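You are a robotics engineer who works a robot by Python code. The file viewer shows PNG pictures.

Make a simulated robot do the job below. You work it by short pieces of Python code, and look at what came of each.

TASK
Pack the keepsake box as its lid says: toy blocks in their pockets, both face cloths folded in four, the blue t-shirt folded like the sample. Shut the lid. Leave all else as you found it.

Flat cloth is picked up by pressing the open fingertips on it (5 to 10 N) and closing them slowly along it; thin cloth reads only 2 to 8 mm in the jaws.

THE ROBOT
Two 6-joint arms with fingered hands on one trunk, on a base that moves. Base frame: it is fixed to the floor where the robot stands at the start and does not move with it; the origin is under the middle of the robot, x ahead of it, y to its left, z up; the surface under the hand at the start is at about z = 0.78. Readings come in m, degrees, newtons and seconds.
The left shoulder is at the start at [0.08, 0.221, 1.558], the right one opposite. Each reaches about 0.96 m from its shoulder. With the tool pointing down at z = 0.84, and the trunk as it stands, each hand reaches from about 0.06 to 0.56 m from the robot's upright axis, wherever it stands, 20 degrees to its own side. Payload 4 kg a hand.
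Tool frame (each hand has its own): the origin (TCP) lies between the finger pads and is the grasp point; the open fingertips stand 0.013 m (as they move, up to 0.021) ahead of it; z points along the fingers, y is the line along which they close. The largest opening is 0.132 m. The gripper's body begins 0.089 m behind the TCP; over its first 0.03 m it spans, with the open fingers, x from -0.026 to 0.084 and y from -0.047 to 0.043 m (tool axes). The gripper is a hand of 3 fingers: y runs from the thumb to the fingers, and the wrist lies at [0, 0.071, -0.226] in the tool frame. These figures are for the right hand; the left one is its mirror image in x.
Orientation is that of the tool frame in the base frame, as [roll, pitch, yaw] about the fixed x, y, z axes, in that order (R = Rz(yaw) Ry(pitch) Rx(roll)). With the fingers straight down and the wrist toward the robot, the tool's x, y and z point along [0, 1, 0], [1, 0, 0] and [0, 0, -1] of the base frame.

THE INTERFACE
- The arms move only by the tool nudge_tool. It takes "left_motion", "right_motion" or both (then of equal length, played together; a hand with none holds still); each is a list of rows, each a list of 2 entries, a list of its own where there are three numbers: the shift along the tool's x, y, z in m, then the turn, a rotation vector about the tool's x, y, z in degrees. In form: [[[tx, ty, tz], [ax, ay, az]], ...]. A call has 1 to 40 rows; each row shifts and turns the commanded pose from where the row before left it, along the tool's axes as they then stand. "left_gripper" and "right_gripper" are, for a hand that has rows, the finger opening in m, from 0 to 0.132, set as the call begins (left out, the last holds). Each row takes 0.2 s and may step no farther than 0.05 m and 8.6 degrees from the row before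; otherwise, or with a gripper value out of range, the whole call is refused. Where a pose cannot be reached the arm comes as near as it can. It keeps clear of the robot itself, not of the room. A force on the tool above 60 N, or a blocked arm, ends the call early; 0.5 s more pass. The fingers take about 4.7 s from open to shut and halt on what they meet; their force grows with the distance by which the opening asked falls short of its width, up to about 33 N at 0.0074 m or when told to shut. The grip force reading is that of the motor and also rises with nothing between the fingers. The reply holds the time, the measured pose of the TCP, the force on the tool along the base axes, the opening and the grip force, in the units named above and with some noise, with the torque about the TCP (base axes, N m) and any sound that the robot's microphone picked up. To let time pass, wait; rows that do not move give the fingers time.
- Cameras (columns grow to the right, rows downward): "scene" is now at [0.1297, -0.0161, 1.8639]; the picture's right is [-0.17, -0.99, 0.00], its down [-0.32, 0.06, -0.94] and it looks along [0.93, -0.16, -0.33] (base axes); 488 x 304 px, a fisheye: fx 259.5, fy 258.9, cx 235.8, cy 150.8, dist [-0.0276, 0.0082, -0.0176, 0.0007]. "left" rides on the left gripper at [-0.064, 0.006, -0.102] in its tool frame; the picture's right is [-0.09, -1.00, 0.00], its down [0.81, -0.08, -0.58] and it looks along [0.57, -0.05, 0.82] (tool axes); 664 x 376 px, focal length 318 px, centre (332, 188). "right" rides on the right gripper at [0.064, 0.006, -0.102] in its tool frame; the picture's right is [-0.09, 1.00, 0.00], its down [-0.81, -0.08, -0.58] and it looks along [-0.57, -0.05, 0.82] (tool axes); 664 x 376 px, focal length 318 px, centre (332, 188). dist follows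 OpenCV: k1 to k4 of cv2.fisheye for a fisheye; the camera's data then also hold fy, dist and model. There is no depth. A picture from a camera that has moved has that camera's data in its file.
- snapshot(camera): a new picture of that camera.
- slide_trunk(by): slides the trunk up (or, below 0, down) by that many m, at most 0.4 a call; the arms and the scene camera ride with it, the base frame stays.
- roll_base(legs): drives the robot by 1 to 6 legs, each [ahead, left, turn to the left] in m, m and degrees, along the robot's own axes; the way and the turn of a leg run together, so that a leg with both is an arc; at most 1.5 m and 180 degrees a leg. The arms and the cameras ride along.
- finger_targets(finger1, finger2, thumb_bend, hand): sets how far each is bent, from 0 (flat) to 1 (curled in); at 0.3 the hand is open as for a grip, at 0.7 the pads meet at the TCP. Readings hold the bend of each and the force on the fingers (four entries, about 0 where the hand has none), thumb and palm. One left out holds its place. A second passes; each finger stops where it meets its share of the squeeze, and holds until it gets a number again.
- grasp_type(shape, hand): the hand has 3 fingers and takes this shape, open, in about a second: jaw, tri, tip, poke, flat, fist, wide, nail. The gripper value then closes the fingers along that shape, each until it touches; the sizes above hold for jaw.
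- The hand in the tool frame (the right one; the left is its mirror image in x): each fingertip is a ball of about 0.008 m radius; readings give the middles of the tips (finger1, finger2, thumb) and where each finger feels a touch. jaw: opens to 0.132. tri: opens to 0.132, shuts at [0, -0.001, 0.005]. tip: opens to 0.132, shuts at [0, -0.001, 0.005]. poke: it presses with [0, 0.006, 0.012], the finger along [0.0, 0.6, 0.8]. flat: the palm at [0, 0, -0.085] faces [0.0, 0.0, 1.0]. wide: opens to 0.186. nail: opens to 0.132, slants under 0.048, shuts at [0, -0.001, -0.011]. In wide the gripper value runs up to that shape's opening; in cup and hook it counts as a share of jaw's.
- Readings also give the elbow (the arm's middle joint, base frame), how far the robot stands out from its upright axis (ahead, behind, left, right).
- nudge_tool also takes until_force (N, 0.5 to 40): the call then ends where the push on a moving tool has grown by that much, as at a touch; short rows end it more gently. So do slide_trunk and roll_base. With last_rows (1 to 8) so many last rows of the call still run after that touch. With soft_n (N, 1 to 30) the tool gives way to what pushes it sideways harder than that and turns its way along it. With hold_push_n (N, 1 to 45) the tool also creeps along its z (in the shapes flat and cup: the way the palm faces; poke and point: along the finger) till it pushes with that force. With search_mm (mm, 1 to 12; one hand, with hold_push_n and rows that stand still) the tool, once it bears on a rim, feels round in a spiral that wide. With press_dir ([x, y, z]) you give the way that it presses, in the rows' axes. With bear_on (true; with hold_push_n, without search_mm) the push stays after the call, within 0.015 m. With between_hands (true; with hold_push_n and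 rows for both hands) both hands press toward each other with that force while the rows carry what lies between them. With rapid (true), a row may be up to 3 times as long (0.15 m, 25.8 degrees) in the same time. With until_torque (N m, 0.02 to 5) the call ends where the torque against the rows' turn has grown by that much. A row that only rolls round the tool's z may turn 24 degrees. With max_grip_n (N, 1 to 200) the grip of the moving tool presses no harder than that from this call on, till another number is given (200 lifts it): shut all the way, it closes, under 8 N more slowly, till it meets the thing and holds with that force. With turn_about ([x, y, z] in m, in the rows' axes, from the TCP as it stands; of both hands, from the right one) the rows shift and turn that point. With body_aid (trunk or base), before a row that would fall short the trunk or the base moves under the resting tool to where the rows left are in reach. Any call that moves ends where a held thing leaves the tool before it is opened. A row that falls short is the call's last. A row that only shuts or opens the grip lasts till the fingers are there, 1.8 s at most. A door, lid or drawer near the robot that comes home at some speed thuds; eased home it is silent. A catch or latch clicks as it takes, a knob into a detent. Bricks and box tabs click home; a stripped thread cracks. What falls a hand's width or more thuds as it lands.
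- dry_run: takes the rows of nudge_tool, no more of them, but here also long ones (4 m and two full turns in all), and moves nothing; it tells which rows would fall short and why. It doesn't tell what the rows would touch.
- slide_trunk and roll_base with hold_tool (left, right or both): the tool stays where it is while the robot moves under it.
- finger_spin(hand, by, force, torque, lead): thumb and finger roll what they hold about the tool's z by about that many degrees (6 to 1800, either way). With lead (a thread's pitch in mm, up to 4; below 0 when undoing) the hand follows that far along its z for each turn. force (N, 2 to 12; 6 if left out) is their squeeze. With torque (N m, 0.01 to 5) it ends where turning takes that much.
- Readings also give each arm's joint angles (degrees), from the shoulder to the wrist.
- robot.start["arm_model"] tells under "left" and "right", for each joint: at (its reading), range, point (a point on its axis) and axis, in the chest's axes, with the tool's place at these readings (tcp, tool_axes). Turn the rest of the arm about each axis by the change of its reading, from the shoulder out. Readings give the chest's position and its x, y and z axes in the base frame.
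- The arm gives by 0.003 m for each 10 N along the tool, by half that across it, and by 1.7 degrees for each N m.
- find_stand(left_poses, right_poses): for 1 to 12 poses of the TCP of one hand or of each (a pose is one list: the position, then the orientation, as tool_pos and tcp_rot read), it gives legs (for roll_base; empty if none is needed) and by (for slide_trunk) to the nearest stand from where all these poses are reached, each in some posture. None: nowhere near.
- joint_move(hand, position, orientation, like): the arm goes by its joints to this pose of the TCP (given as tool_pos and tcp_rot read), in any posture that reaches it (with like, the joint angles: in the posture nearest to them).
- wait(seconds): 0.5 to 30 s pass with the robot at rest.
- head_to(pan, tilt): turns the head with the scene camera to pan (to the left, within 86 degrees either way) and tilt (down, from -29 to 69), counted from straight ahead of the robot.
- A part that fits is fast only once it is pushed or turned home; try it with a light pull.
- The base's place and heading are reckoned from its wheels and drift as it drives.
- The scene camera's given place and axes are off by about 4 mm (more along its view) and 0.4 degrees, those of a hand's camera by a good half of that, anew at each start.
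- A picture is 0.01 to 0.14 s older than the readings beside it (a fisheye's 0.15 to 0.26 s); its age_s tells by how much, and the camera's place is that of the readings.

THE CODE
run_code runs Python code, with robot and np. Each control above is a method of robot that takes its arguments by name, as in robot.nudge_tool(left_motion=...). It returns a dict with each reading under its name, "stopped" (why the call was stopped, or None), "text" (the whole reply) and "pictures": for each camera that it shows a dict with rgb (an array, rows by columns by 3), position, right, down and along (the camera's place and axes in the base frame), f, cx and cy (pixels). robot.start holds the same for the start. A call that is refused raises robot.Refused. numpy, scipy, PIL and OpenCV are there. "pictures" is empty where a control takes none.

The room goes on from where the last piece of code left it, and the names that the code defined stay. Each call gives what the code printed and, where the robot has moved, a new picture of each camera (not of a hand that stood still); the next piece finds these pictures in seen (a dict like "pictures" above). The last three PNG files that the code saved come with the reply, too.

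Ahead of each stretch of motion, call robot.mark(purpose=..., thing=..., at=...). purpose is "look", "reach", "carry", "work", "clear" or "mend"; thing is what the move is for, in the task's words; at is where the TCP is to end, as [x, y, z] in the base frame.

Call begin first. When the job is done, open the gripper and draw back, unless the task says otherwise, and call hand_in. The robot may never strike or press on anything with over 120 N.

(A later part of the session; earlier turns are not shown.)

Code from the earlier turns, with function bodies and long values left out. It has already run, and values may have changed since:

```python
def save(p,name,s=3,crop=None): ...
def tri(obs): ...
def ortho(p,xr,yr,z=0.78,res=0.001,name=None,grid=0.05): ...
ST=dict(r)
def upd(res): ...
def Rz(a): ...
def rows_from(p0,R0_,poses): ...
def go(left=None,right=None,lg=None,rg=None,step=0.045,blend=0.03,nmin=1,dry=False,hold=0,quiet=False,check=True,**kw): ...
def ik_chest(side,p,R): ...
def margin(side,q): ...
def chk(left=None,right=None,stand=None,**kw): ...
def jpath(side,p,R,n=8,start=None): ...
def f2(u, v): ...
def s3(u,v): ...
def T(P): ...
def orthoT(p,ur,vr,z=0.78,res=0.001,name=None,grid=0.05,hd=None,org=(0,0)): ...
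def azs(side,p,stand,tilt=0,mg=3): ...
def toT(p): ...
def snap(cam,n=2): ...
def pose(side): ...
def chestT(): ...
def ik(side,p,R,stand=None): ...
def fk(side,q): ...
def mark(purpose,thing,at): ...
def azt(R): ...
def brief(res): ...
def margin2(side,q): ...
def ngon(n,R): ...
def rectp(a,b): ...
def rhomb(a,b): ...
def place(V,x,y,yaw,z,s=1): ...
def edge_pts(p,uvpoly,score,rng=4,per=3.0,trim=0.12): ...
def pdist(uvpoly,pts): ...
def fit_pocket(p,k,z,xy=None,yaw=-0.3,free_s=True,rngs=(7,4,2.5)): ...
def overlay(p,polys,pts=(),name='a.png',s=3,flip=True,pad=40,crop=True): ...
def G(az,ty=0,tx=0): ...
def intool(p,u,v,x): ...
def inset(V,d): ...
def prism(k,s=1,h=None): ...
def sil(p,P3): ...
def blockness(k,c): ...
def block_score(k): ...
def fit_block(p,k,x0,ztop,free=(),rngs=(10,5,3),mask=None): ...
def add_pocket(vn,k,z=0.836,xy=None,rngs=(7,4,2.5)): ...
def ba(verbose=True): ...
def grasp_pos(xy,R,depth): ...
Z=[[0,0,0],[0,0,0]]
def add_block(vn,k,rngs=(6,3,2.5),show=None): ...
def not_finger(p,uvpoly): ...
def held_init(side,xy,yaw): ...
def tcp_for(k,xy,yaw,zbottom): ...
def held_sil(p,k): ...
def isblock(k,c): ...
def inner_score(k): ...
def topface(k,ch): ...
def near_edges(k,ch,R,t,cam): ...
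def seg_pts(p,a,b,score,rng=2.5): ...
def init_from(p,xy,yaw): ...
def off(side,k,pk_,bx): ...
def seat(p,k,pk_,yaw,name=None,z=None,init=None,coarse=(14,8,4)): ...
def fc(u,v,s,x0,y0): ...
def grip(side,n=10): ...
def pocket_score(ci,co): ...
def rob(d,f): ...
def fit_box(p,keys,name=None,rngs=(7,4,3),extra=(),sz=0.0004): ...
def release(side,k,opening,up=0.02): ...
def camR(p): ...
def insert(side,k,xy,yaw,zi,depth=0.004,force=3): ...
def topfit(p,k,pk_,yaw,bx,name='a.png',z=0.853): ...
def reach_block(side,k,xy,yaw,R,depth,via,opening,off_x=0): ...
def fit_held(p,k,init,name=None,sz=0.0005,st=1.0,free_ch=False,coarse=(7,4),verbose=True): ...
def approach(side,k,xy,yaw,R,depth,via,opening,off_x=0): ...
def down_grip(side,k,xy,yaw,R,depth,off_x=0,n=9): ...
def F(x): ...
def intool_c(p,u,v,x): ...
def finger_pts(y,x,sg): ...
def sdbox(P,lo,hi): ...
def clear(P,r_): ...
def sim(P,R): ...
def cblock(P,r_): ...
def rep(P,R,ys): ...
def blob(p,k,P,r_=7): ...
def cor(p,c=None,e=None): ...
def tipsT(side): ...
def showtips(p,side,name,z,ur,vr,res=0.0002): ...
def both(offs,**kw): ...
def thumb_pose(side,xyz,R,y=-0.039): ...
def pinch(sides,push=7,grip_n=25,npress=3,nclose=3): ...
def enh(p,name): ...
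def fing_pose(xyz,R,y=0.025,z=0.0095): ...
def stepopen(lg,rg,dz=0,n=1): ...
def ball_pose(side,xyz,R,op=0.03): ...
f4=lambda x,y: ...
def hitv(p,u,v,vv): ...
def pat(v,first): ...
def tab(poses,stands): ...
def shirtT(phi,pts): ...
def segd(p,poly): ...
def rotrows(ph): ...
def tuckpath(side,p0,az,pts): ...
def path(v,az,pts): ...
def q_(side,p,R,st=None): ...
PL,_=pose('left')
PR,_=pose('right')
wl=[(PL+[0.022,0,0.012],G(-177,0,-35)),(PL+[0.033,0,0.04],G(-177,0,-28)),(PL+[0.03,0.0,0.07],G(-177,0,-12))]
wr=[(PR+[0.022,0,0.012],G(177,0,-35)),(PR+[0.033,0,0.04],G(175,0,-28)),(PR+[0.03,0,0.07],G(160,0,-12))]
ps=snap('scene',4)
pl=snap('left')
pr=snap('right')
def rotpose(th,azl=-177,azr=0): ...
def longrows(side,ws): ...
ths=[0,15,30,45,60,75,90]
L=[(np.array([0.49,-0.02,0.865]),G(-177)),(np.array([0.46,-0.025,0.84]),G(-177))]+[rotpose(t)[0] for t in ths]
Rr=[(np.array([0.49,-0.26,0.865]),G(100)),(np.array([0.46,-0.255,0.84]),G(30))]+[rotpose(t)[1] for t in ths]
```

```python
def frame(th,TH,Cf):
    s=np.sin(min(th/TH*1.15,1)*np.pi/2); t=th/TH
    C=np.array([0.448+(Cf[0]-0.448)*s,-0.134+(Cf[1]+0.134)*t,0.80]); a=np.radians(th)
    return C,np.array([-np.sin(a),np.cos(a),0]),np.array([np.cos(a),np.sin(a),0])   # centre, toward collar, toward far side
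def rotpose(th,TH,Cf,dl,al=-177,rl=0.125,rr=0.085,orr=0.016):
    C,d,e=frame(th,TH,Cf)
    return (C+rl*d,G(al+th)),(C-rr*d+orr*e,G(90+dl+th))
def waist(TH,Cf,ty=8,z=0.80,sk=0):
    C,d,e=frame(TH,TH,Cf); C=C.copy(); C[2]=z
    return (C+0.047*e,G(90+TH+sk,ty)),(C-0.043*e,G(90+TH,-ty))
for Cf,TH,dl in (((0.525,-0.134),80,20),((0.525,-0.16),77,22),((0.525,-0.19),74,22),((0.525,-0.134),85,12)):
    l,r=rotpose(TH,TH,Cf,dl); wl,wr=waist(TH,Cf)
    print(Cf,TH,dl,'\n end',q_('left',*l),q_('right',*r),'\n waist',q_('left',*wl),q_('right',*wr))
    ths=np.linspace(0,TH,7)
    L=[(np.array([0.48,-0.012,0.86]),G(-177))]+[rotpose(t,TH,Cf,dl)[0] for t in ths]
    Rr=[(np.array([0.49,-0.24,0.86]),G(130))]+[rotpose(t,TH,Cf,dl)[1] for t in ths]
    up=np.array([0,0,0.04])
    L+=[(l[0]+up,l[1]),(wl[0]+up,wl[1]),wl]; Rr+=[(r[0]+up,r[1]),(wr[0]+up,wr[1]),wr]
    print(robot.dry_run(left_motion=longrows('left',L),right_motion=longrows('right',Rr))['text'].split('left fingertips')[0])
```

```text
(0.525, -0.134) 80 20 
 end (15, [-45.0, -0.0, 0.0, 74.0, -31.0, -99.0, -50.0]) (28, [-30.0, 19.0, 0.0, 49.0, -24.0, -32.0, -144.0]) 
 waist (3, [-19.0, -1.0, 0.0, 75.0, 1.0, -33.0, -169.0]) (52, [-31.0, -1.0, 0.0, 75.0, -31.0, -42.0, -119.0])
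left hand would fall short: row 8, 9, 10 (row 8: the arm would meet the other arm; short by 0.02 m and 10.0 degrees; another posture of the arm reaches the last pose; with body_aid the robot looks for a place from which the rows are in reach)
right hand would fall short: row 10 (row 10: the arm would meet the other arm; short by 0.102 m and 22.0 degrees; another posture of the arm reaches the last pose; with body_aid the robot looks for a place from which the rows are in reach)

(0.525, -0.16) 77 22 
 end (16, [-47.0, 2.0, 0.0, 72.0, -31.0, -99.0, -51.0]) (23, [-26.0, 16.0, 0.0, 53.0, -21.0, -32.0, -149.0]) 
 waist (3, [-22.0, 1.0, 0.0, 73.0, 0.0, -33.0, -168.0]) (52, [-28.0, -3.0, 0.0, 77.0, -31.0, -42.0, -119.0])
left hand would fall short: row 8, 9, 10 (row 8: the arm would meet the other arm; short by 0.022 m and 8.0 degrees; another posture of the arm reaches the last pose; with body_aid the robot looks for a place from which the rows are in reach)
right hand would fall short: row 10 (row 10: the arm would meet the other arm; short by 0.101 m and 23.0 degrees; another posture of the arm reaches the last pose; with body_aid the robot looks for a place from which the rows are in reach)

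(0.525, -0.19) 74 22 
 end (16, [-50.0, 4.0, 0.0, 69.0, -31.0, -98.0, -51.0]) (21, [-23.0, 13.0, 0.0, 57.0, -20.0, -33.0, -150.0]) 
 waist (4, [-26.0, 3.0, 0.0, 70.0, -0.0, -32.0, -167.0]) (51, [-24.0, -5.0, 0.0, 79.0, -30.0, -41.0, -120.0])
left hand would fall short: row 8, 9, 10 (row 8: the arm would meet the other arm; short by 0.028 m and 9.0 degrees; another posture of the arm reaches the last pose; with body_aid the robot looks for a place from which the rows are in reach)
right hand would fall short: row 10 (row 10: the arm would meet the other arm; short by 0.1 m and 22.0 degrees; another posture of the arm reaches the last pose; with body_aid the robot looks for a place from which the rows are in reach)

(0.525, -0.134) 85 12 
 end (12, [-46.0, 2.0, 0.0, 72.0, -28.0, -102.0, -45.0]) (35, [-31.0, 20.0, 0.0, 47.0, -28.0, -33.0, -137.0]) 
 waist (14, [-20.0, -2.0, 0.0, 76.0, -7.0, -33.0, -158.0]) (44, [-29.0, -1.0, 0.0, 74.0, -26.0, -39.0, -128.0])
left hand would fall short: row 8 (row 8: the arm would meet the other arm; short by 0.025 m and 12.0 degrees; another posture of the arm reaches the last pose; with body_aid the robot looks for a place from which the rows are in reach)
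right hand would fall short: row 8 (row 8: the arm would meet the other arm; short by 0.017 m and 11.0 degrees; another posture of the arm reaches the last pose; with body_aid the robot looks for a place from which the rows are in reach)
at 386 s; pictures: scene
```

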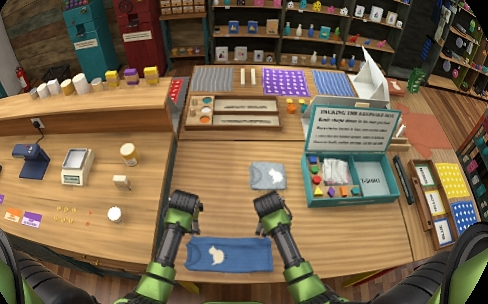

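```python
def rotpose(th,TH,Cf,dl,al=-187,rl=0.13,rr=0.088,orr=0.019,tl=8,tr=-8):
    C,d,e=frame(th,TH,Cf)
    return (C+rl*d,G(al+th,tl)),(C-rr*d+orr*e,G(90+dl+th,tr))
for Cf,TH,dl,kw in (((0.525,-0.134),84,22,{}),((0.525,-0.134),84,22,dict(tl=0)),((0.525,-0.134),84,22,dict(tr=0)),((0.525,-0.134),86,20,dict(tl=10,tr=-10)),((0.525,-0.12),88,20,dict(tl=10,tr=-10))):
    l,r=rotpose(TH,TH,Cf,dl,**kw); wl,wr=waist(TH,Cf)
    l0,r0=rotpose(0,TH,Cf,dl,**kw)
    print(Cf,TH,dl,kw,'\n start',q_('left',*l0),q_('right',*r0),'\n end',q_('left',*l),q_('right',*r),'\n waist',q_('left',*wl),q_('right',*wr))
    ths=np.linspace(0,TH,7)
    L=[(np.array([0.48,-0.012,0.86]),G(-177))]+[rotpose(t,TH,Cf,dl,**kw)[0] for t in ths]
    Rr=[(np.array([0.49,-0.24,0.86]),G(130))]+[rotpose(t,TH,Cf,dl,**kw)[1] for t in ths]
    up=np.array([0,0,0.04])
    L+=[(l[0]+up,l[1]),(wl[0]+up,wl[1]),wl]; Rr+=[(r[0]+up,r[1]),(wr[0]+up,wr[1]),wr]
    print(robot.dry_run(left_motion=longrows('left',L),right_motion=longrows('right',Rr))['text'].split('left fingertips')[0])
```

```text
(0.525, -0.134) 84 22 {} 
 start (-4, [-8.0, -17.0, 0.0, 89.0, 11.0, -33.0, 177.0]) (33, [-37.0, -3.0, 0.0, 76.0, -41.0, -81.0, -63.0]) 
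 end (20, [-50.0, -5.0, 0.0, 79.0, -35.0, -95.0, -46.0]) (4, [-26.0, 19.0, 0.0, 49.0, -0.0, -27.0, -167.0]) 
 waist (12, [-20.0, -2.0, 0.0, 76.0, -5.0, -33.0, -160.0]) (46, [-29.0, -1.0, 0.0, 74.0, -27.0, -39.0, -126.0])
left hand would fall short: row 2 (row 2: joint 6 at its end (1 is at the shoulder); short by 0.014 m and 3.0 degrees; another posture of the arm reaches the last pose; with body_aid the robot looks for a place from which the rows are in reach)

(0.525, -0.134) 84 22 {'tl': 0} 
 start (5, [-15.0, -17.0, 0.0, 90.0, -9.0, -34.0, -166.0]) (33, [-37.0, -3.0, 0.0, 76.0, -41.0, -81.0, -63.0]) 
 end (17, [-47.0, -1.0, 0.0, 75.0, -32.0, -98.0, -53.0]) (4, [-26.0, 19.0, 0.0, 49.0, -0.0, -27.0, -167.0]) 
 waist (12, [-20.0, -2.0, 0.0, 76.0, -5.0, -33.0, -160.0]) (46, [-29.0, -1.0, 0.0, 74.0, -27.0, -39.0, -126.0])
left hand would fall short: row 9, 10 (row 9: the arm would meet the other arm; short by 0.025 m and 0.0 degrees; another posture of the arm reaches the last pose; with body_aid the robot looks for a place from which the rows are in reach)

(0.525, -0.134) 84 22 {'tr': 0} 
 start (-4, [-8.0, -17.0, 0.0, 89.0, 11.0, -33.0, 177.0]) (28, [-36.0, 2.0, 0.0, 72.0, -39.0, -86.0, -69.0]) 
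 end (20, [-50.0, -5.0, 0.0, 79.0, -35.0, -95.0, -46.0]) (18, [-29.0, 20.0, 0.0, 47.0, -18.0, -29.0, -154.0]) 
 waist (12, [-20.0, -2.0, 0.0, 76.0, -5.0, -33.0, -160.0]) (46, [-29.0, -1.0, 0.0, 74.0, -27.0, -39.0, -126.0])
left hand would fall short: row 2, 9 (row 2: joint 6 at its end (1 is at the shoulder); short by 0.014 m and 3.0 degrees; another posture of the arm reaches the last pose; with body_aid the robot looks for a place from which the rows are in reach)
right hand would fall short: row 10 (row 10: the arm would meet the other arm; short by 0.101 m and 22.0 degrees; another posture of the arm reaches the last pose; with body_aid the robot looks for a place from which the rows are in reach)

(0.525, -0.134) 86 20 {'tl': 10, 'tr': -10} 
 start (0, [-6.0, -17.0, 0.0, 89.0, 16.0, -33.0, 172.0]) (33, [-38.0, -3.0, 0.0, 77.0, -41.0, -82.0, -59.0]) 
 end (19, [-52.0, -5.0, 0.0, 78.0, -35.0, -95.0, -42.0]) (2, [-25.0, 19.0, 0.0, 48.0, 4.0, -26.0, -170.0]) 
 waist (16, [-20.0, -2.0, 0.0, 76.0, -8.0, -34.0, -156.0]) (42, [-29.0, -1.0, 0.0, 74.0, -25.0, -38.0, -129.0])
left hand would fall short: row 2 (row 2: joint 6 at its end (1 is at the shoulder); short by 0.02 m and 4.0 degrees; another posture of the arm reaches the last pose; with body_aid the robot looks for a place from which the rows are in reach)

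(0.525, -0.12) 88 20 {'tl': 10, 'tr': -10} 
 start (0, [-6.0, -17.0, 0.0, 89.0, 16.0, -33.0, 172.0]) (33, [-38.0, -3.0, 0.0, 77.0, -41.0, -82.0, -59.0]) 
 end (19, [-50.0, -5.0, 0.0, 79.0, -35.0, -96.0, -42.0]) (1, [-27.0, 21.0, 0.0, 45.0, 5.0, -25.0, -171.0]) 
 waist (16, [-19.0, -3.0, 0.0, 77.0, -8.0, -34.0, -155.0]) (41, [-30.0, 1.0, 0.0, 73.0, -24.0, -38.0, -130.0])
left hand would fall short: row 2 (row 2: joint 6 at its end (1 is at the shoulder); short by 0.02 m and 4.0 degrees; another posture of the arm reaches the last pose; with body_aid the robot looks for a place from which the rows are in reach)
at 386 s; pictures: scene
```

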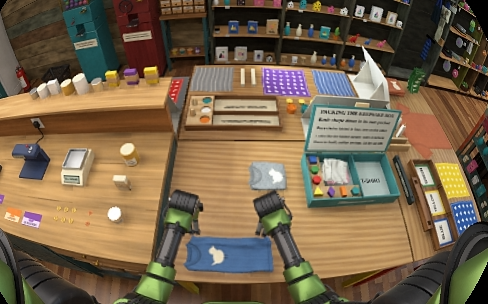

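```python
TH=83; Cf=(0.527,-0.134)
def rotpose(th,zl=0.80,zr=0.80):
    C,d,e=frame(th,TH,Cf); pl_=C+0.122*d; pr_=C-0.083*d+0.019*e; pl_[2]=zl; pr_[2]=zr
    return (pl_,G(-180+th,9*th/TH)),(pr_,G(111+th,-8))
ths=np.linspace(0,TH,7); l,r=rotpose(TH); wl,wr=waist(TH,Cf); up=np.array([0,0,0.035])
L=[(np.array([0.48,-0.012,0.86]),G(-177))]+[rotpose(t)[0] for t in ths]+[(l[0]+up,l[1]),(wl[0]+up,wl[1]),wl]
Rr=[(np.array([0.49,-0.24,0.86]),G(130))]+[rotpose(t)[1] for t in ths]+[(r[0]+up,r[1]),(wr[0]+up,wr[1]),wr]
t=robot.dry_run(left_motion=longrows('left',L),right_motion=longrows('right',Rr))['text']; print(t.split('left fingertips')[0])
print(q_('left',*l),q_('right',*r),q_('left',*wl),q_('right',*wr))
if 'every row is in reach' in t:
    l0,r0=rotpose(0,0.818,0.812)
    mark('reach','blue t-shirt',[0.457,-0.115,0.81])
    go([(l0[0]+[0.005,0,0.035],l0[1]),l0],[(r0[0]+[0.005,-0.003,0.04],G(115,-8)),r0],lg=0.085,rg=0.132,step=0.012,blend=0.02,hold=3)
    print(tipsT('left').round(4).tolist(),tipsT('right').round(4).tolist())
```

```text
every row is in reach

(18, [-49.0, -3.0, 0.0, 77.0, -34.0, -96.0, -42.0]) (9, [-26.0, 18.0, 0.0, 50.0, -4.0, -27.0, -162.0]) (9, [-20.0, -2.0, 0.0, 75.0, -4.0, -33.0, -162.0]) (47, [-29.0, -1.0, 0.0, 74.0, -28.0, -40.0, -124.0])
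t=392.2 stopped=None chest [ 0.066 -0.153  1.531]
 L pos [ 0.4483 -0.0126  0.818 ] az,tilt (-179.9, 0.1) F [ 0.1 -0.1  0. ] open 0.0857 grip 0.0 q [-19.2, -17.6, 0.0, 93.8, -19.3, -39.4, -149.9]
 R pos [ 0.4665 -0.2171  0.8122] az,tilt (111.0, 7.8) F [ 0.5 -1.6  0.4] open 0.1315 grip 0.1 q [-38.3, -3.1, 0.0, 79.3, -40.3, -84.8, -62.7]
[[0.3986, -0.0007, 0.8129], [0.3976, -0.0247, 0.8128], [0.5002, -0.0125, 0.8143]] [[0.43, -0.1521, 0.8057], [0.4516, -0.1433, 0.8084], [0.494, -0.2871, 0.808]]
at 392 s; pictures: scene, right, left
```

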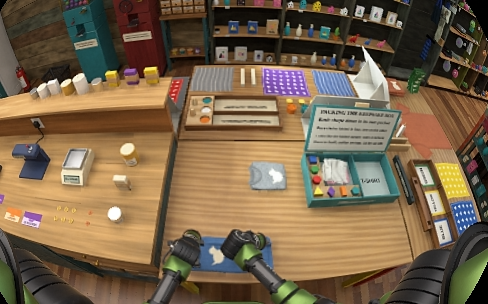

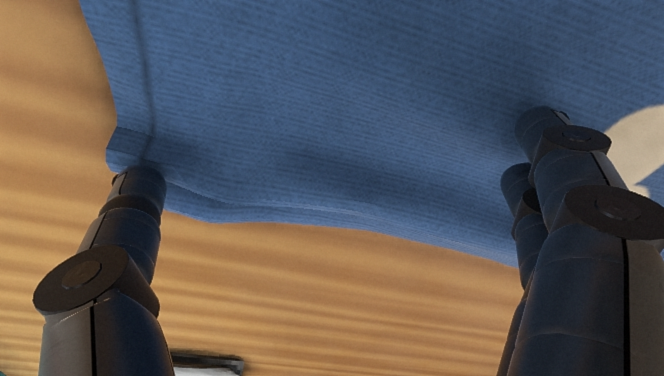

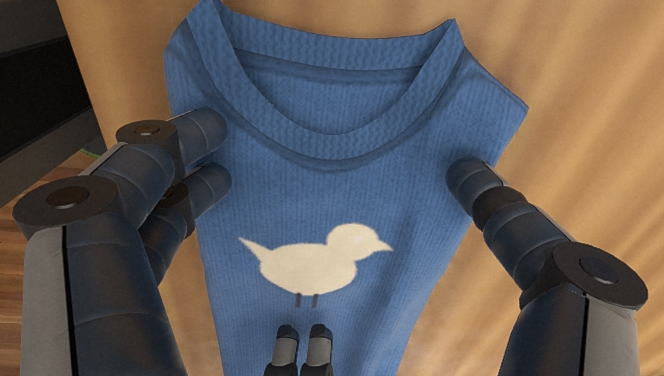

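```python
l0,r0=rotpose(0,0.801,0.8005)
go([l0],[r0],step=0.008,quiet=True)
mark('work','blue t-shirt',[0.527,-0.134,0.80])
res=upd(robot.nudge_tool(left_motion=[Z]*4,right_motion=[Z]*4,hold_push_n=4)); brief(res)
print(tipsT('left').round(4).tolist(),tipsT('right').round(4).tolist(),ST['left_finger forces'],ST['right_finger forces'])
```

```text
t=394.9 stopped=None chest [ 0.066 -0.153  1.531]
 L pos [ 0.4487 -0.0117  0.7981] az,tilt (-179.9, 0.2) F [ 0.2 -0.2  4.8] open 0.0863 grip 0.1 q [-19.2, -16.4, 0.0, 89.2, -21.2, -36.3, -147.9]
 R pos [ 0.4676 -0.2167  0.7978] az,tilt (111.0, 7.8) F [ 0.3 -1.   2.4] open 0.1317 grip 0.1 q [-38.2, -2.1, 0.0, 75.6, -40.4, -82.6, -61.1]
[[0.3978, 0.0001, 0.7933], [0.398, -0.0237, 0.7928], [0.5006, -0.0116, 0.7945]] [[0.4299, -0.1506, 0.7922], [0.4526, -0.1429, 0.7941], [0.4951, -0.2867, 0.7935]] [0.0, 0.0, 0.1, 0.0, 0.0, 0.1] [0.1, 0.0, 0.0, 0.0, 0.1, 0.0]
at 395 s; pictures: scene, right, left
```

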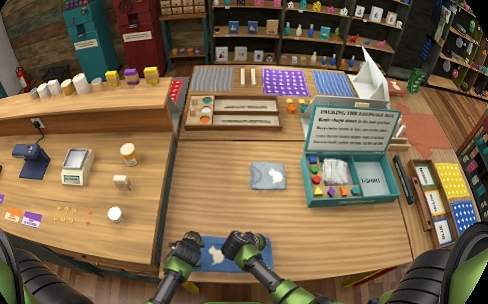

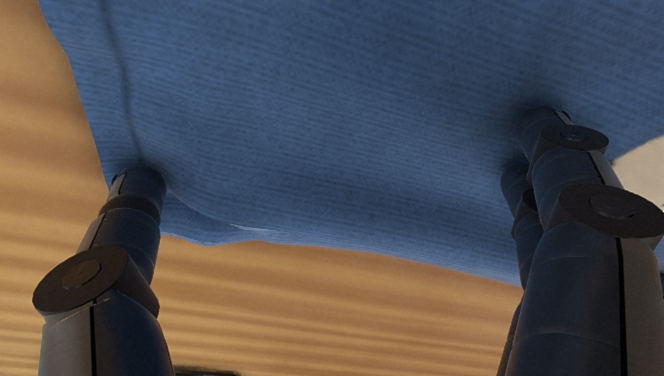

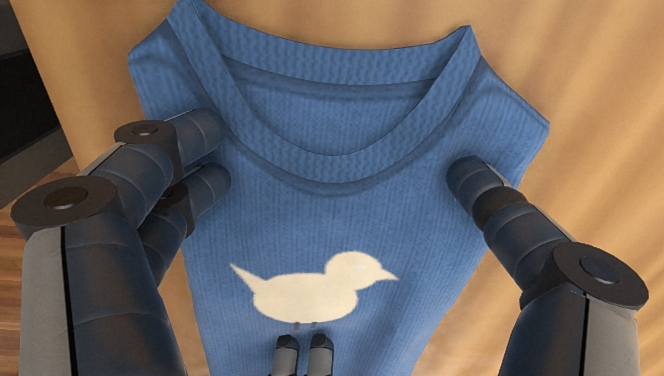

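```python
def rotpose(th,zl=0.80,zr=0.80):
    C,d,e=frame(th,TH,Cf); pl_=C+0.122*d; pr_=C-0.083*d+0.019*e; pl_[2]=zl; pr_[2]=zr
    k=min(1,th/10)
    return (pl_,G(-180+th,9*th/TH,-0.6*k-1.0*th/TH)),(pr_,G(111+th,-8,-0.5*k))
zl=pose('left')[0][2]; zr=pose('right')[0][2]
ths=np.linspace(0,36,7)[1:]
go([rotpose(t,zl,zr)[0] for t in ths],[rotpose(t,zl,zr)[1] for t in ths],step=0.011,blend=0.01,hold_push_n=4.5)
print(tipsT('left').round(4).tolist(),tipsT('right').round(4).tolist())
ps=snap('scene',4); ortho(cor(ps),(0.30,0.76),(-0.40,0.15),0.788,0.0006,'s.png',0.05)
```

```text
t=399.4 stopped=None chest [ 0.066 -0.153  1.531]
 L pos [ 0.432  -0.0349  0.798 ] az,tilt (-144.2, 3.9) F [ 1.2 -0.1  4.4] open 0.0864 grip 0.0 q [-30.4, -14.7, 0.0, 88.0, -40.6, -59.1, -95.4]
 R pos [ 0.5675 -0.1898  0.7976] az,tilt (146.7, 7.8) F [ 0.2 -1.2  1.8] open 0.1309 grip 0.0 q [-29.4, 7.3, 0.0, 64.7, -40.6, -53.0, -94.6]
[[0.3839, -0.0553, 0.793], [0.398, -0.0745, 0.7942], [0.4749, -0.0048, 0.7928]] [[0.4992, -0.1584, 0.7922], [0.5123, -0.1386, 0.7943], [0.6306, -0.2306, 0.7929]]
at 399 s; pictures: scene, right, left, s.png
```

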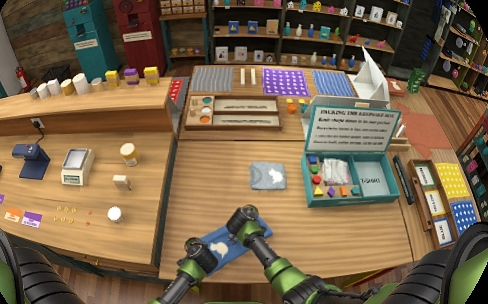

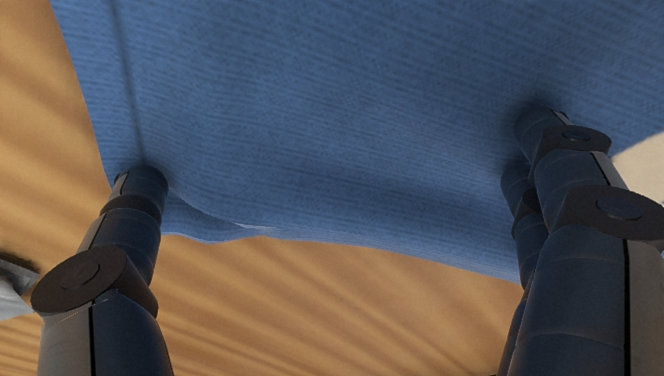

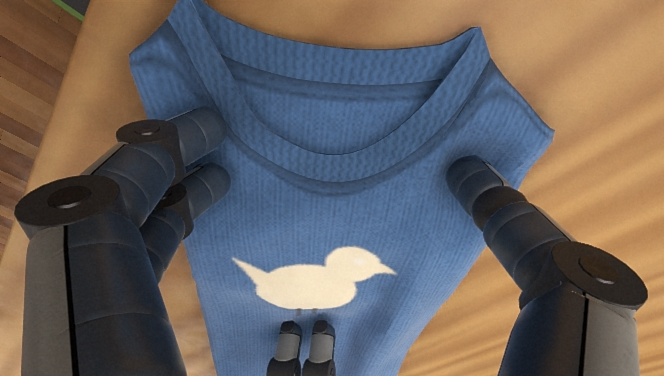

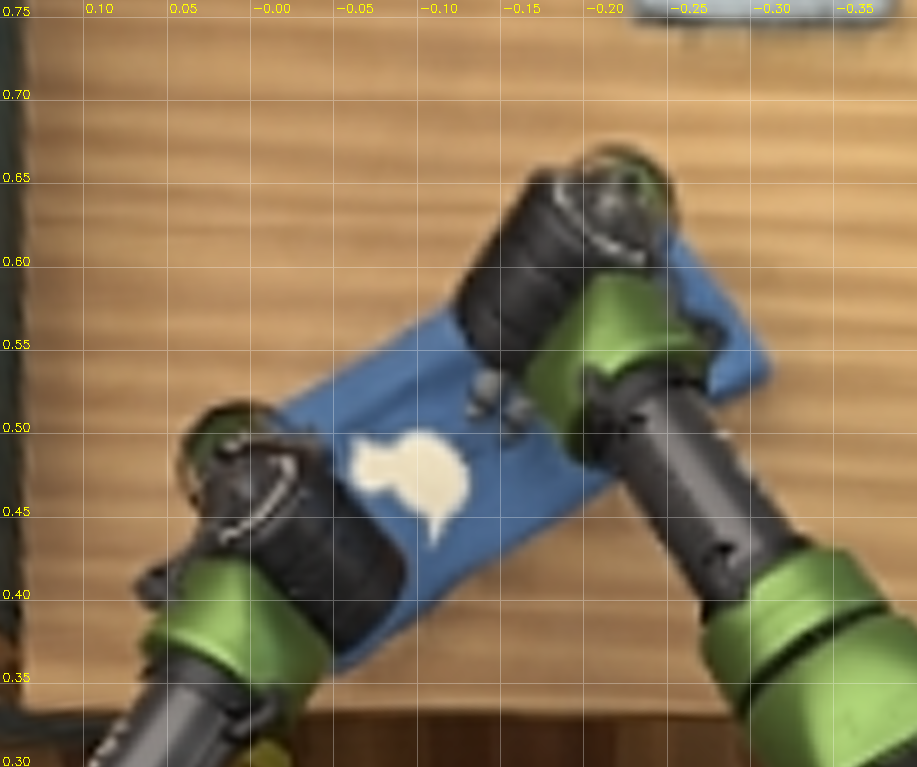

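```python
zl=pose('left')[0][2]; zr=pose('right')[0][2]
ths=np.linspace(36,TH,8)[1:]
go([rotpose(t,zl,zr)[0] for t in ths],[rotpose(t,zl,zr)[1] for t in ths],step=0.011,blend=0.01,hold_push_n=4.5)
print(tipsT('left').round(4).tolist(),tipsT('right').round(4).tolist())
ps=snap('scene',4); ortho(cor(ps),(0.30,0.76),(-0.40,0.15),0.788,0.0006,'s.png',0.05)
pl=snap('left'); pr=snap('right')
ortho(cor(pl),(0.33,0.73),(-0.28,0.02),0.787,0.0005,'l.png',0.02)
ortho(cor(pr),(0.33,0.73),(-0.28,0.02),0.787,0.0005,'r.png',0.02)
```

```text
t=405.3 stopped=None chest [ 0.066 -0.153  1.531]
 L pos [ 0.405  -0.1191  0.7986] az,tilt (-97.1, 9.0) F [1.2 0.7 5.1] open 0.0878 grip 13.4 q [-48.7, -4.2, 0.0, 78.2, -33.1, -95.5, -42.1]
 R pos [ 0.612  -0.1254  0.797 ] az,tilt (-165.8, 7.9) F [ 0.1 -1.7  4. ] open 0.1309 grip 0.0 q [-26.2, 18.0, 0.0, 49.8, -3.8, -27.6, -162.2]
[[0.3889, -0.1686, 0.7929], [0.4112, -0.1699, 0.7959], [0.4126, -0.0673, 0.7926]] [[0.5427, -0.1545, 0.7917], [0.537, -0.1315, 0.7938], [0.6848, -0.1064, 0.7922]]
at 406 s; pictures: scene, right, left, s.png, l.png, r.png
```

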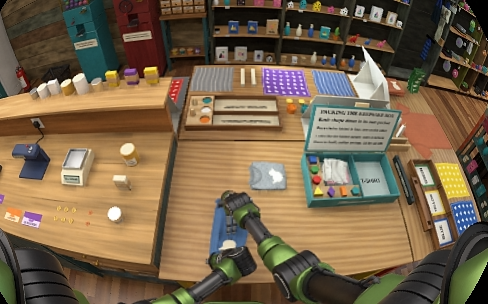

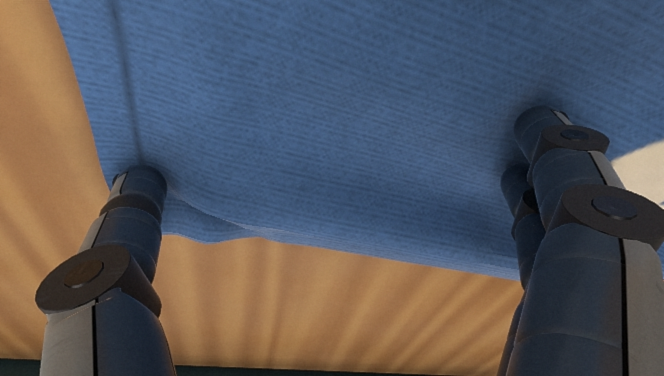

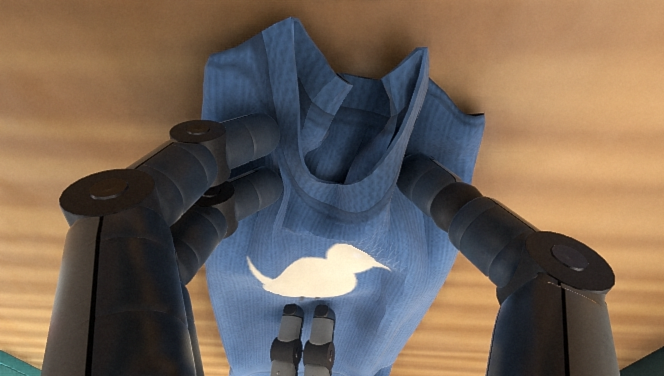

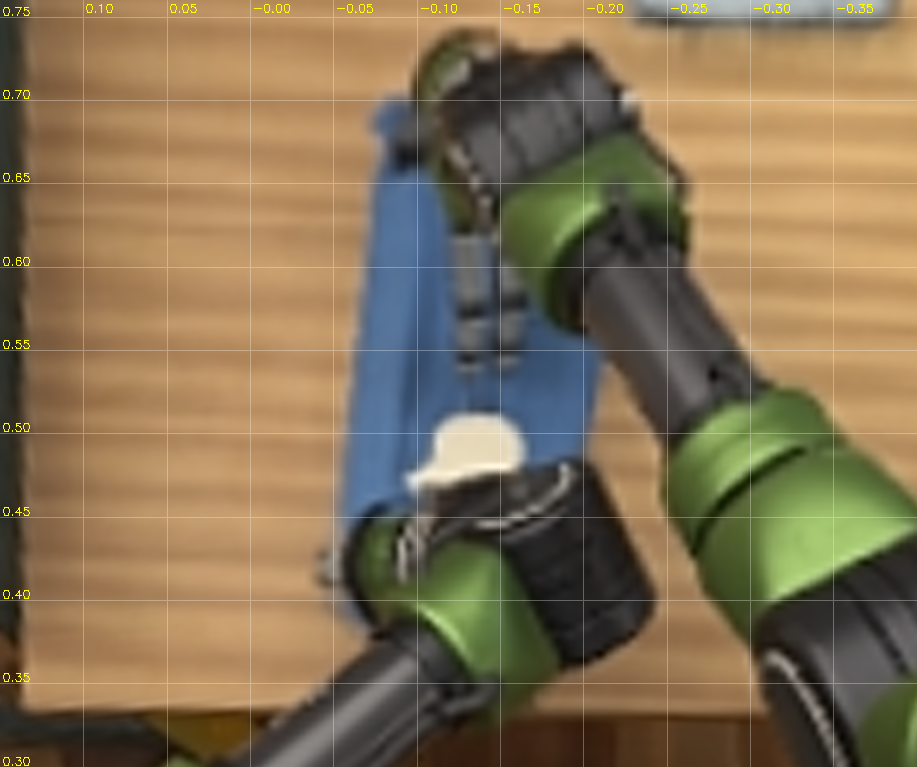

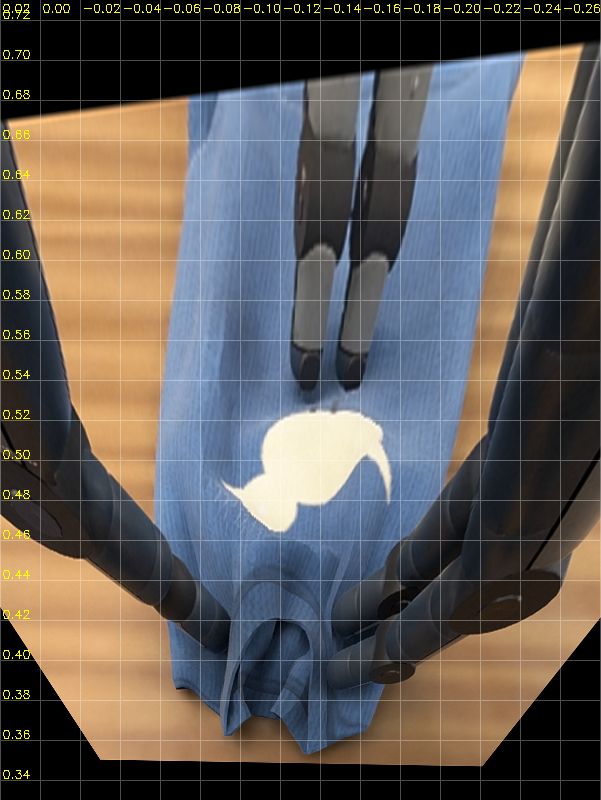

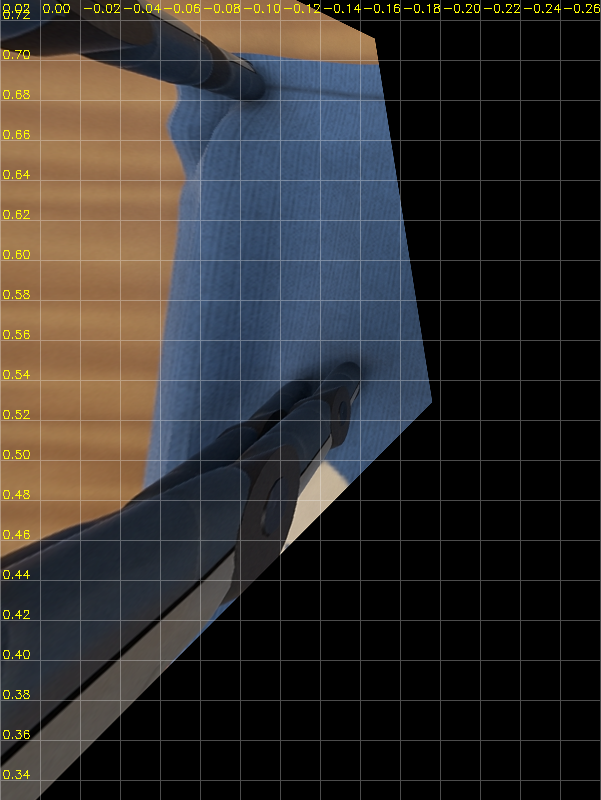

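```python
r=robot.snapshot(camera='left'); print(r['text'][:1500]); print([k for k in r.keys()])
save(r['pictures']['left']['rgb'][::-1,::-1],'l.png',2)
```

```text
taken
['stopped', 'text', 'taken', 'pictures']
at 406 s; pictures: l.png
```

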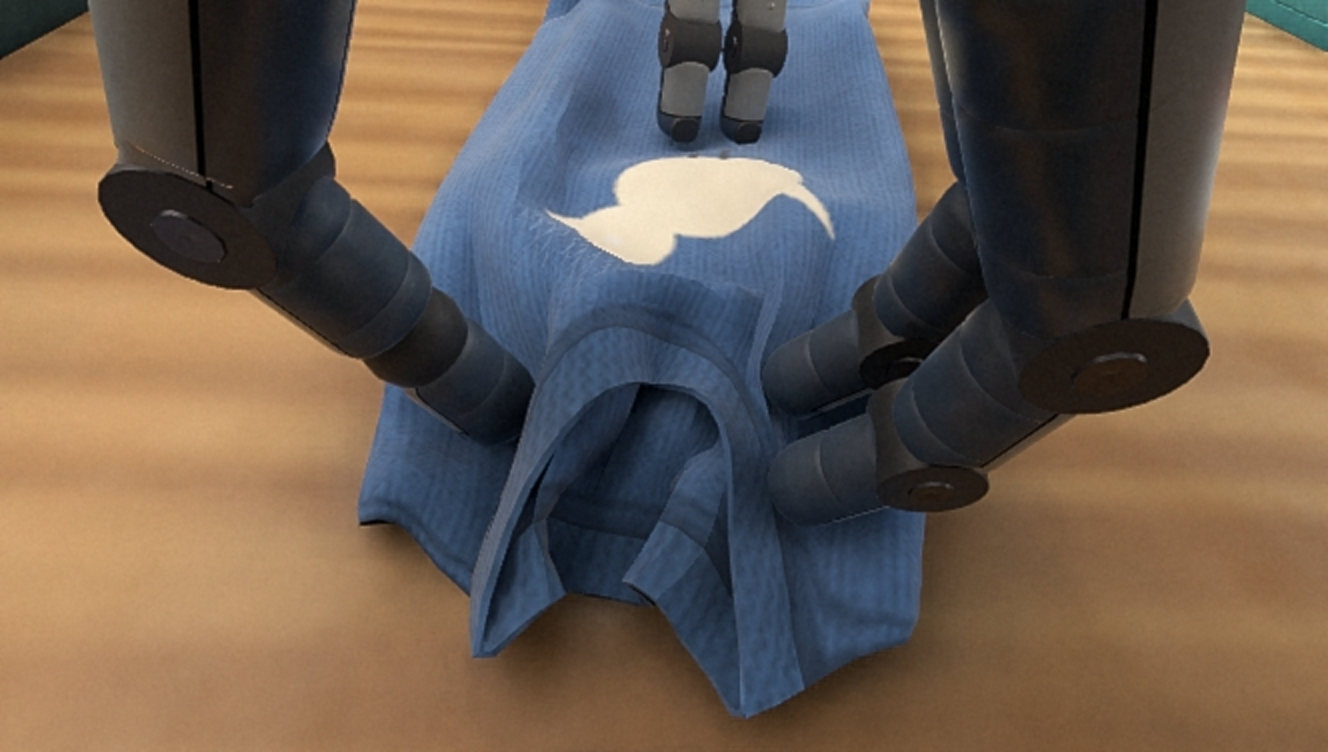

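```python
mark('mend','blue t-shirt',[0.405,-0.119,0.80])
P,R=pose('left')
res=upd(robot.nudge_tool(left_motion=[[[float(x) for x in R.inv().apply([0,0,0.0012])],[0,0,0]],Z,Z])); brief(res); print(res['text'][:2500])
print(tipsT('left').round(4).tolist())
```

```text
t=406.9 stopped=None chest [ 0.067 -0.153  1.531]
 L pos [ 0.4047 -0.1197  0.7991] az,tilt (-97.0, 8.9) F [ 0.7 -0.3  1.4] open 0.0446 grip 0.5 q [-48.6, -4.3, 0.0, 78.6, -32.8, -95.5, -42.2]
 R pos [ 0.6124 -0.1253  0.7972] az,tilt (-165.8, 7.9) F [ 0.2 -1.4  3.8] open 0.1319 grip 0.1 q [-26.2, 17.9, 0.0, 49.9, -3.8, -27.6, -162.3]
time: 406.9
left_tool_pos: [0.4218, 0.0149, 0.7991]
left_tcp_rot: [178.0, -8.7, 11.8]
left_wrist_force: [0.8, -0.1, 1.4]
left_mean force: [0.71, -0.07, 1.91]
left_wrist_torque: [0.08, 0.07, -0.01]
left_opening: 0.0446
left_grip_force: 0.5
left_shape: jaw
left_bend: [0.57, 0.57, 0.56]
left_finger forces: [0.1, 0.0, 0.0, 0.1, 0.0, 0.0]
left_fingertips: [[-0.0123, 0.0301, 0.0045], [0.0117, 0.0303, 0.005], [-0.0003, -0.0307, 0.0038]]
left_joint angles: [-48.6, -4.3, 0.0, 78.6, -32.8, -95.5, -42.2]
left_elbow: [0.123, 0.105, 1.155]
right_tool_pos: [0.6205, 0.0755, 0.7972]
right_tcp_rot: [179.6, 7.9, -57.4]
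right_wrist_force: [0.6, -1.3, 3.8]
right_mean force: [0.45, -1.16, 4.02]
right_wrist_torque: [0.07, 0.11, -0.01]
right_opening: 0.1319
right_grip_force: 0.1
right_shape: jaw
right_bend: [0.3, 0.3, 0.3]
right_finger forces: [0.0, 0.0, 0.0, 0.0, 0.0, 0.0]
right_fingertips: [[0.012, 0.0743, 0.0043], [-0.0118, 0.0742, 0.0055], [0.0, -0.0752, 0.0042]]
right_joint angles: [-26.2, 17.9, 0.0, 49.9, -3.8, -27.6, -162.3]
right_elbow: [0.364, -0.202, 1.186]
left joints allow a turn about the tool's z of: [110.0, -30.0]
trunk travel left (down, up): [-0.784, 0.056]
robot x, y, heading: [0.1082, -0.125, 18.7]
stands out: [0.63, 0.29, 0.32, 0.32]
chest position: [0.1117, -0.1242, 1.5312]
chest axes: [[0.9475, 0.3198, -0.0014], [-0.3198, 0.9475, -0.0001], [0.0013, 0.0005, 1.0]]
head pan, tilt: [0.0, 51.9]
[[0.3896, -0.1484, 0.7938], [0.4133, -0.1514, 0.797], [0.4087, -0.0894, 0.7942]]
at 407 s; pictures: scene
```

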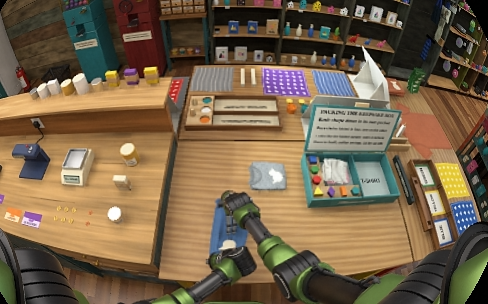

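```python
res=upd(robot.nudge_tool(left_motion=[[[float(x) for x in R.inv().apply([0,0,0.0003])],[0,0,0]],Z,Z],left_gripper=0.062)); brief(res)
print(tipsT('left').round(4).tolist())
pl=snap('left'); save(pl['rgb'][::-1,::-1],'l.png',2)
```

```text
t=408.9 stopped=None chest [ 0.067 -0.153  1.531]
 L pos [ 0.4047 -0.1195  0.7991] az,tilt (-97.0, 8.9) F [0.5 0.3 1.6] open 0.0627 grip 0.0 q [-48.6, -4.3, 0.0, 78.6, -32.9, -95.5, -42.2]
 R pos [ 0.612  -0.1252  0.7975] az,tilt (-165.7, 7.9) F [ 0.7 -1.6  3.3] open 0.1319 grip 0.0 q [-26.2, 17.8, 0.0, 50.1, -3.8, -27.8, -162.3]
[[0.3893, -0.1569, 0.7939], [0.4127, -0.1595, 0.7972], [0.4099, -0.0792, 0.7938]]
at 409 s; pictures: scene, left, l.png
```

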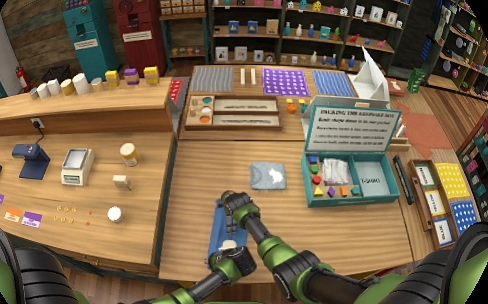

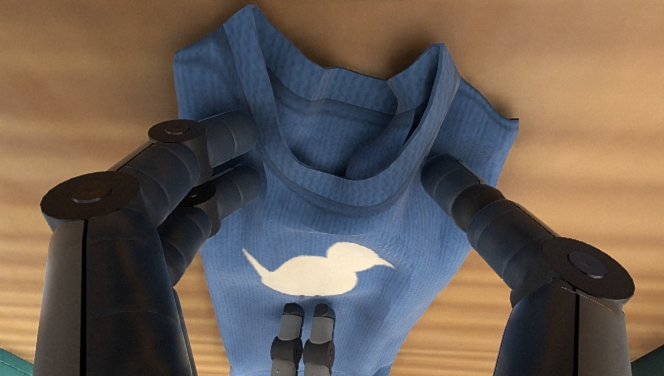

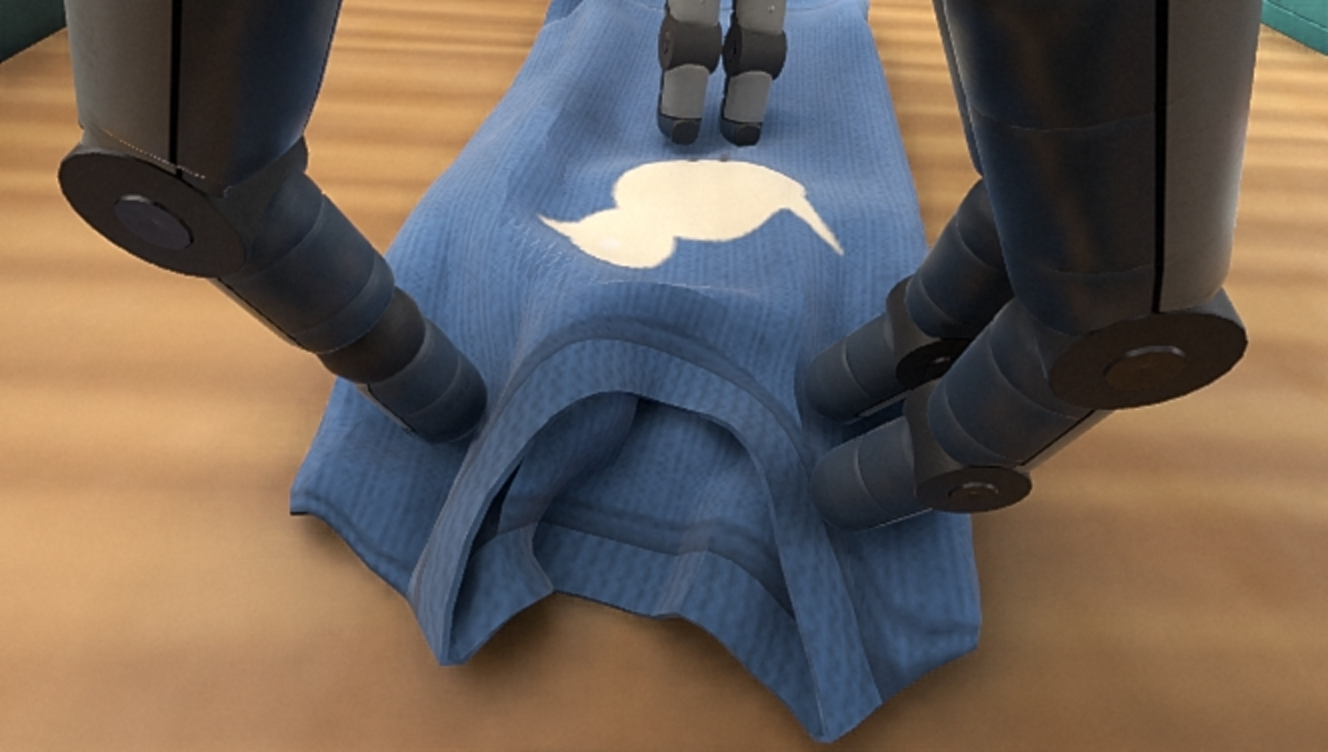

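```python
res=upd(robot.nudge_tool(left_motion=[Z,Z,Z,Z],left_gripper=0.087)); brief(res)
print(tipsT('left').round(4).tolist())
pl=snap('left'); save(pl['rgb'][::-1,::-1],'l.png',2)
ortho(cor(pl),(0.33,0.73),(-0.28,0.02),0.787,0.0005,'l2.png',0.02)
```

```text
t=410.6 stopped=None chest [ 0.067 -0.153  1.531]
 L pos [ 0.4049 -0.1196  0.7989] az,tilt (-97.0, 8.9) F [1.1 0.1 1. ] open 0.0429 grip 1.3 q [-48.6, -4.4, 0.0, 78.6, -32.8, -95.4, -42.2]
 R pos [ 0.6117 -0.1251  0.7974] az,tilt (-165.7, 7.9) F [ 1.1 -1.2  3.4] open 0.1313 grip 0.1 q [-26.3, 17.8, 0.0, 50.2, -3.8, -27.8, -162.2]
[[0.3903, -0.1448, 0.7939], [0.414, -0.1491, 0.7978], [0.4089, -0.0903, 0.7962]]
at 411 s; pictures: scene, left, l.png, l2.png
```

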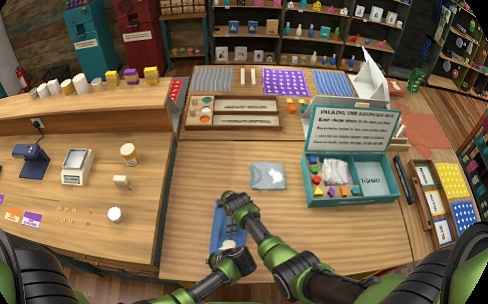

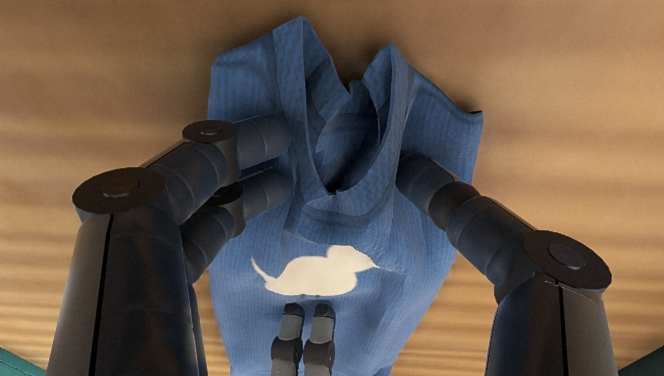

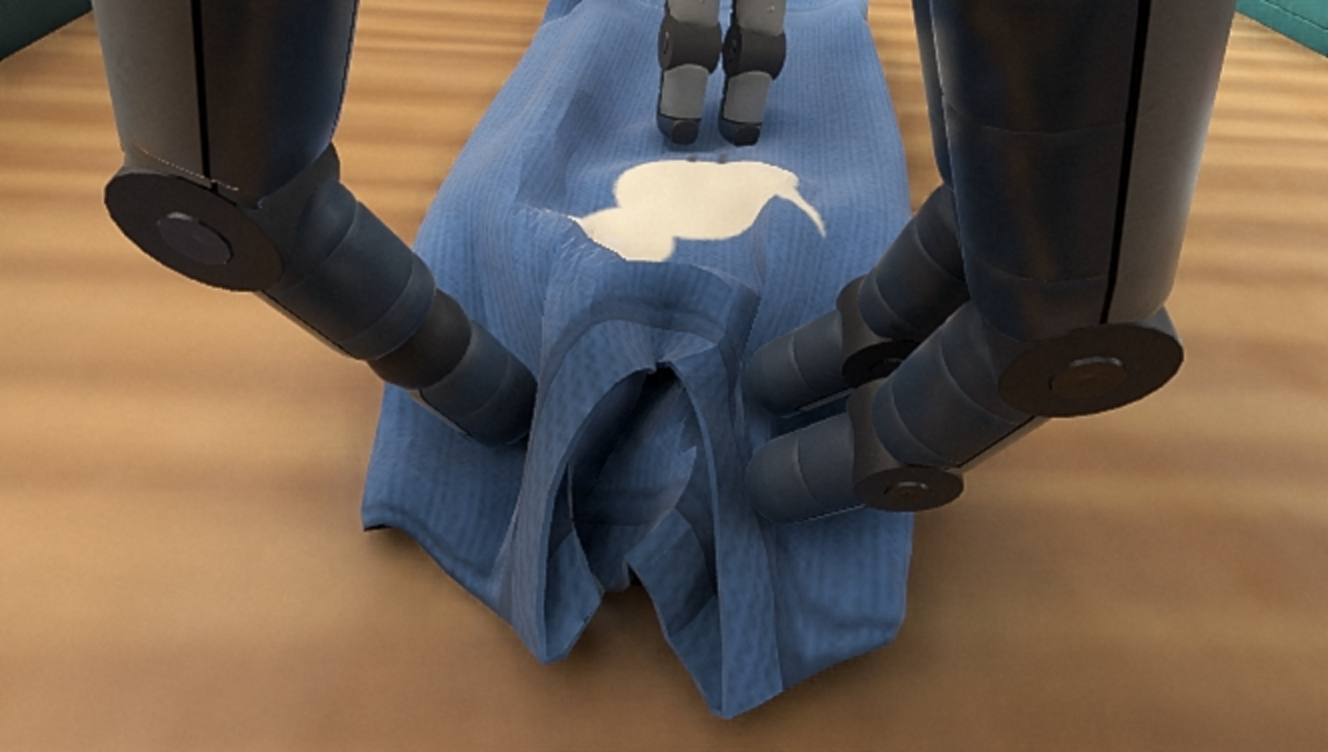

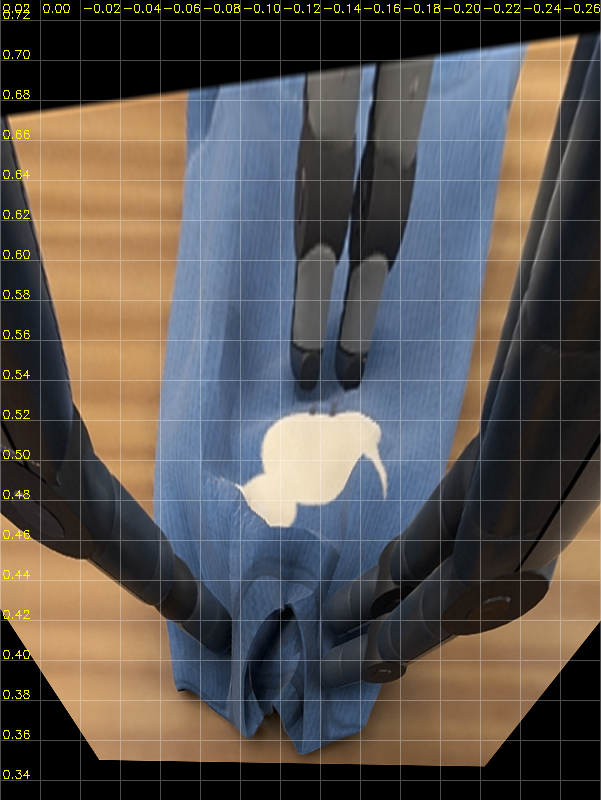

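```python
res=upd(robot.finger_targets(finger1=0.44,finger2=0.44,thumb_bend=0.44,hand='left')); brief(res); print(ST['left_bend'])
print(tipsT('left').round(4).tolist())
pl=snap('left'); save(pl['rgb'][::-1,::-1],'l.png',2)
ortho(cor(pl),(0.33,0.73),(-0.28,0.02),0.787,0.0005,'l2.png',0.02)
```

```text
t=411.7 stopped=None chest [ 0.067 -0.153  1.531]
 L pos [ 0.4047 -0.1198  0.7991] az,tilt (-97.0, 8.9) F [ 0.1 -1.   2.7] open 0.0874 grip 0.0 q [-48.6, -4.3, 0.0, 78.5, -32.9, -95.5, -42.1]
 R pos [ 0.6117 -0.1251  0.7975] az,tilt (-165.8, 8.0) F [ 0.9 -0.9  3. ] open 0.1319 grip 0.0 q [-26.3, 17.8, 0.0, 50.2, -3.9, -27.7, -162.1]
[0.44, 0.44, 0.44]
[[0.3878, -0.1681, 0.7935], [0.4117, -0.1713, 0.7979], [0.4117, -0.0695, 0.7936]]
at 412 s; pictures: scene, left, l.png, l2.png
```

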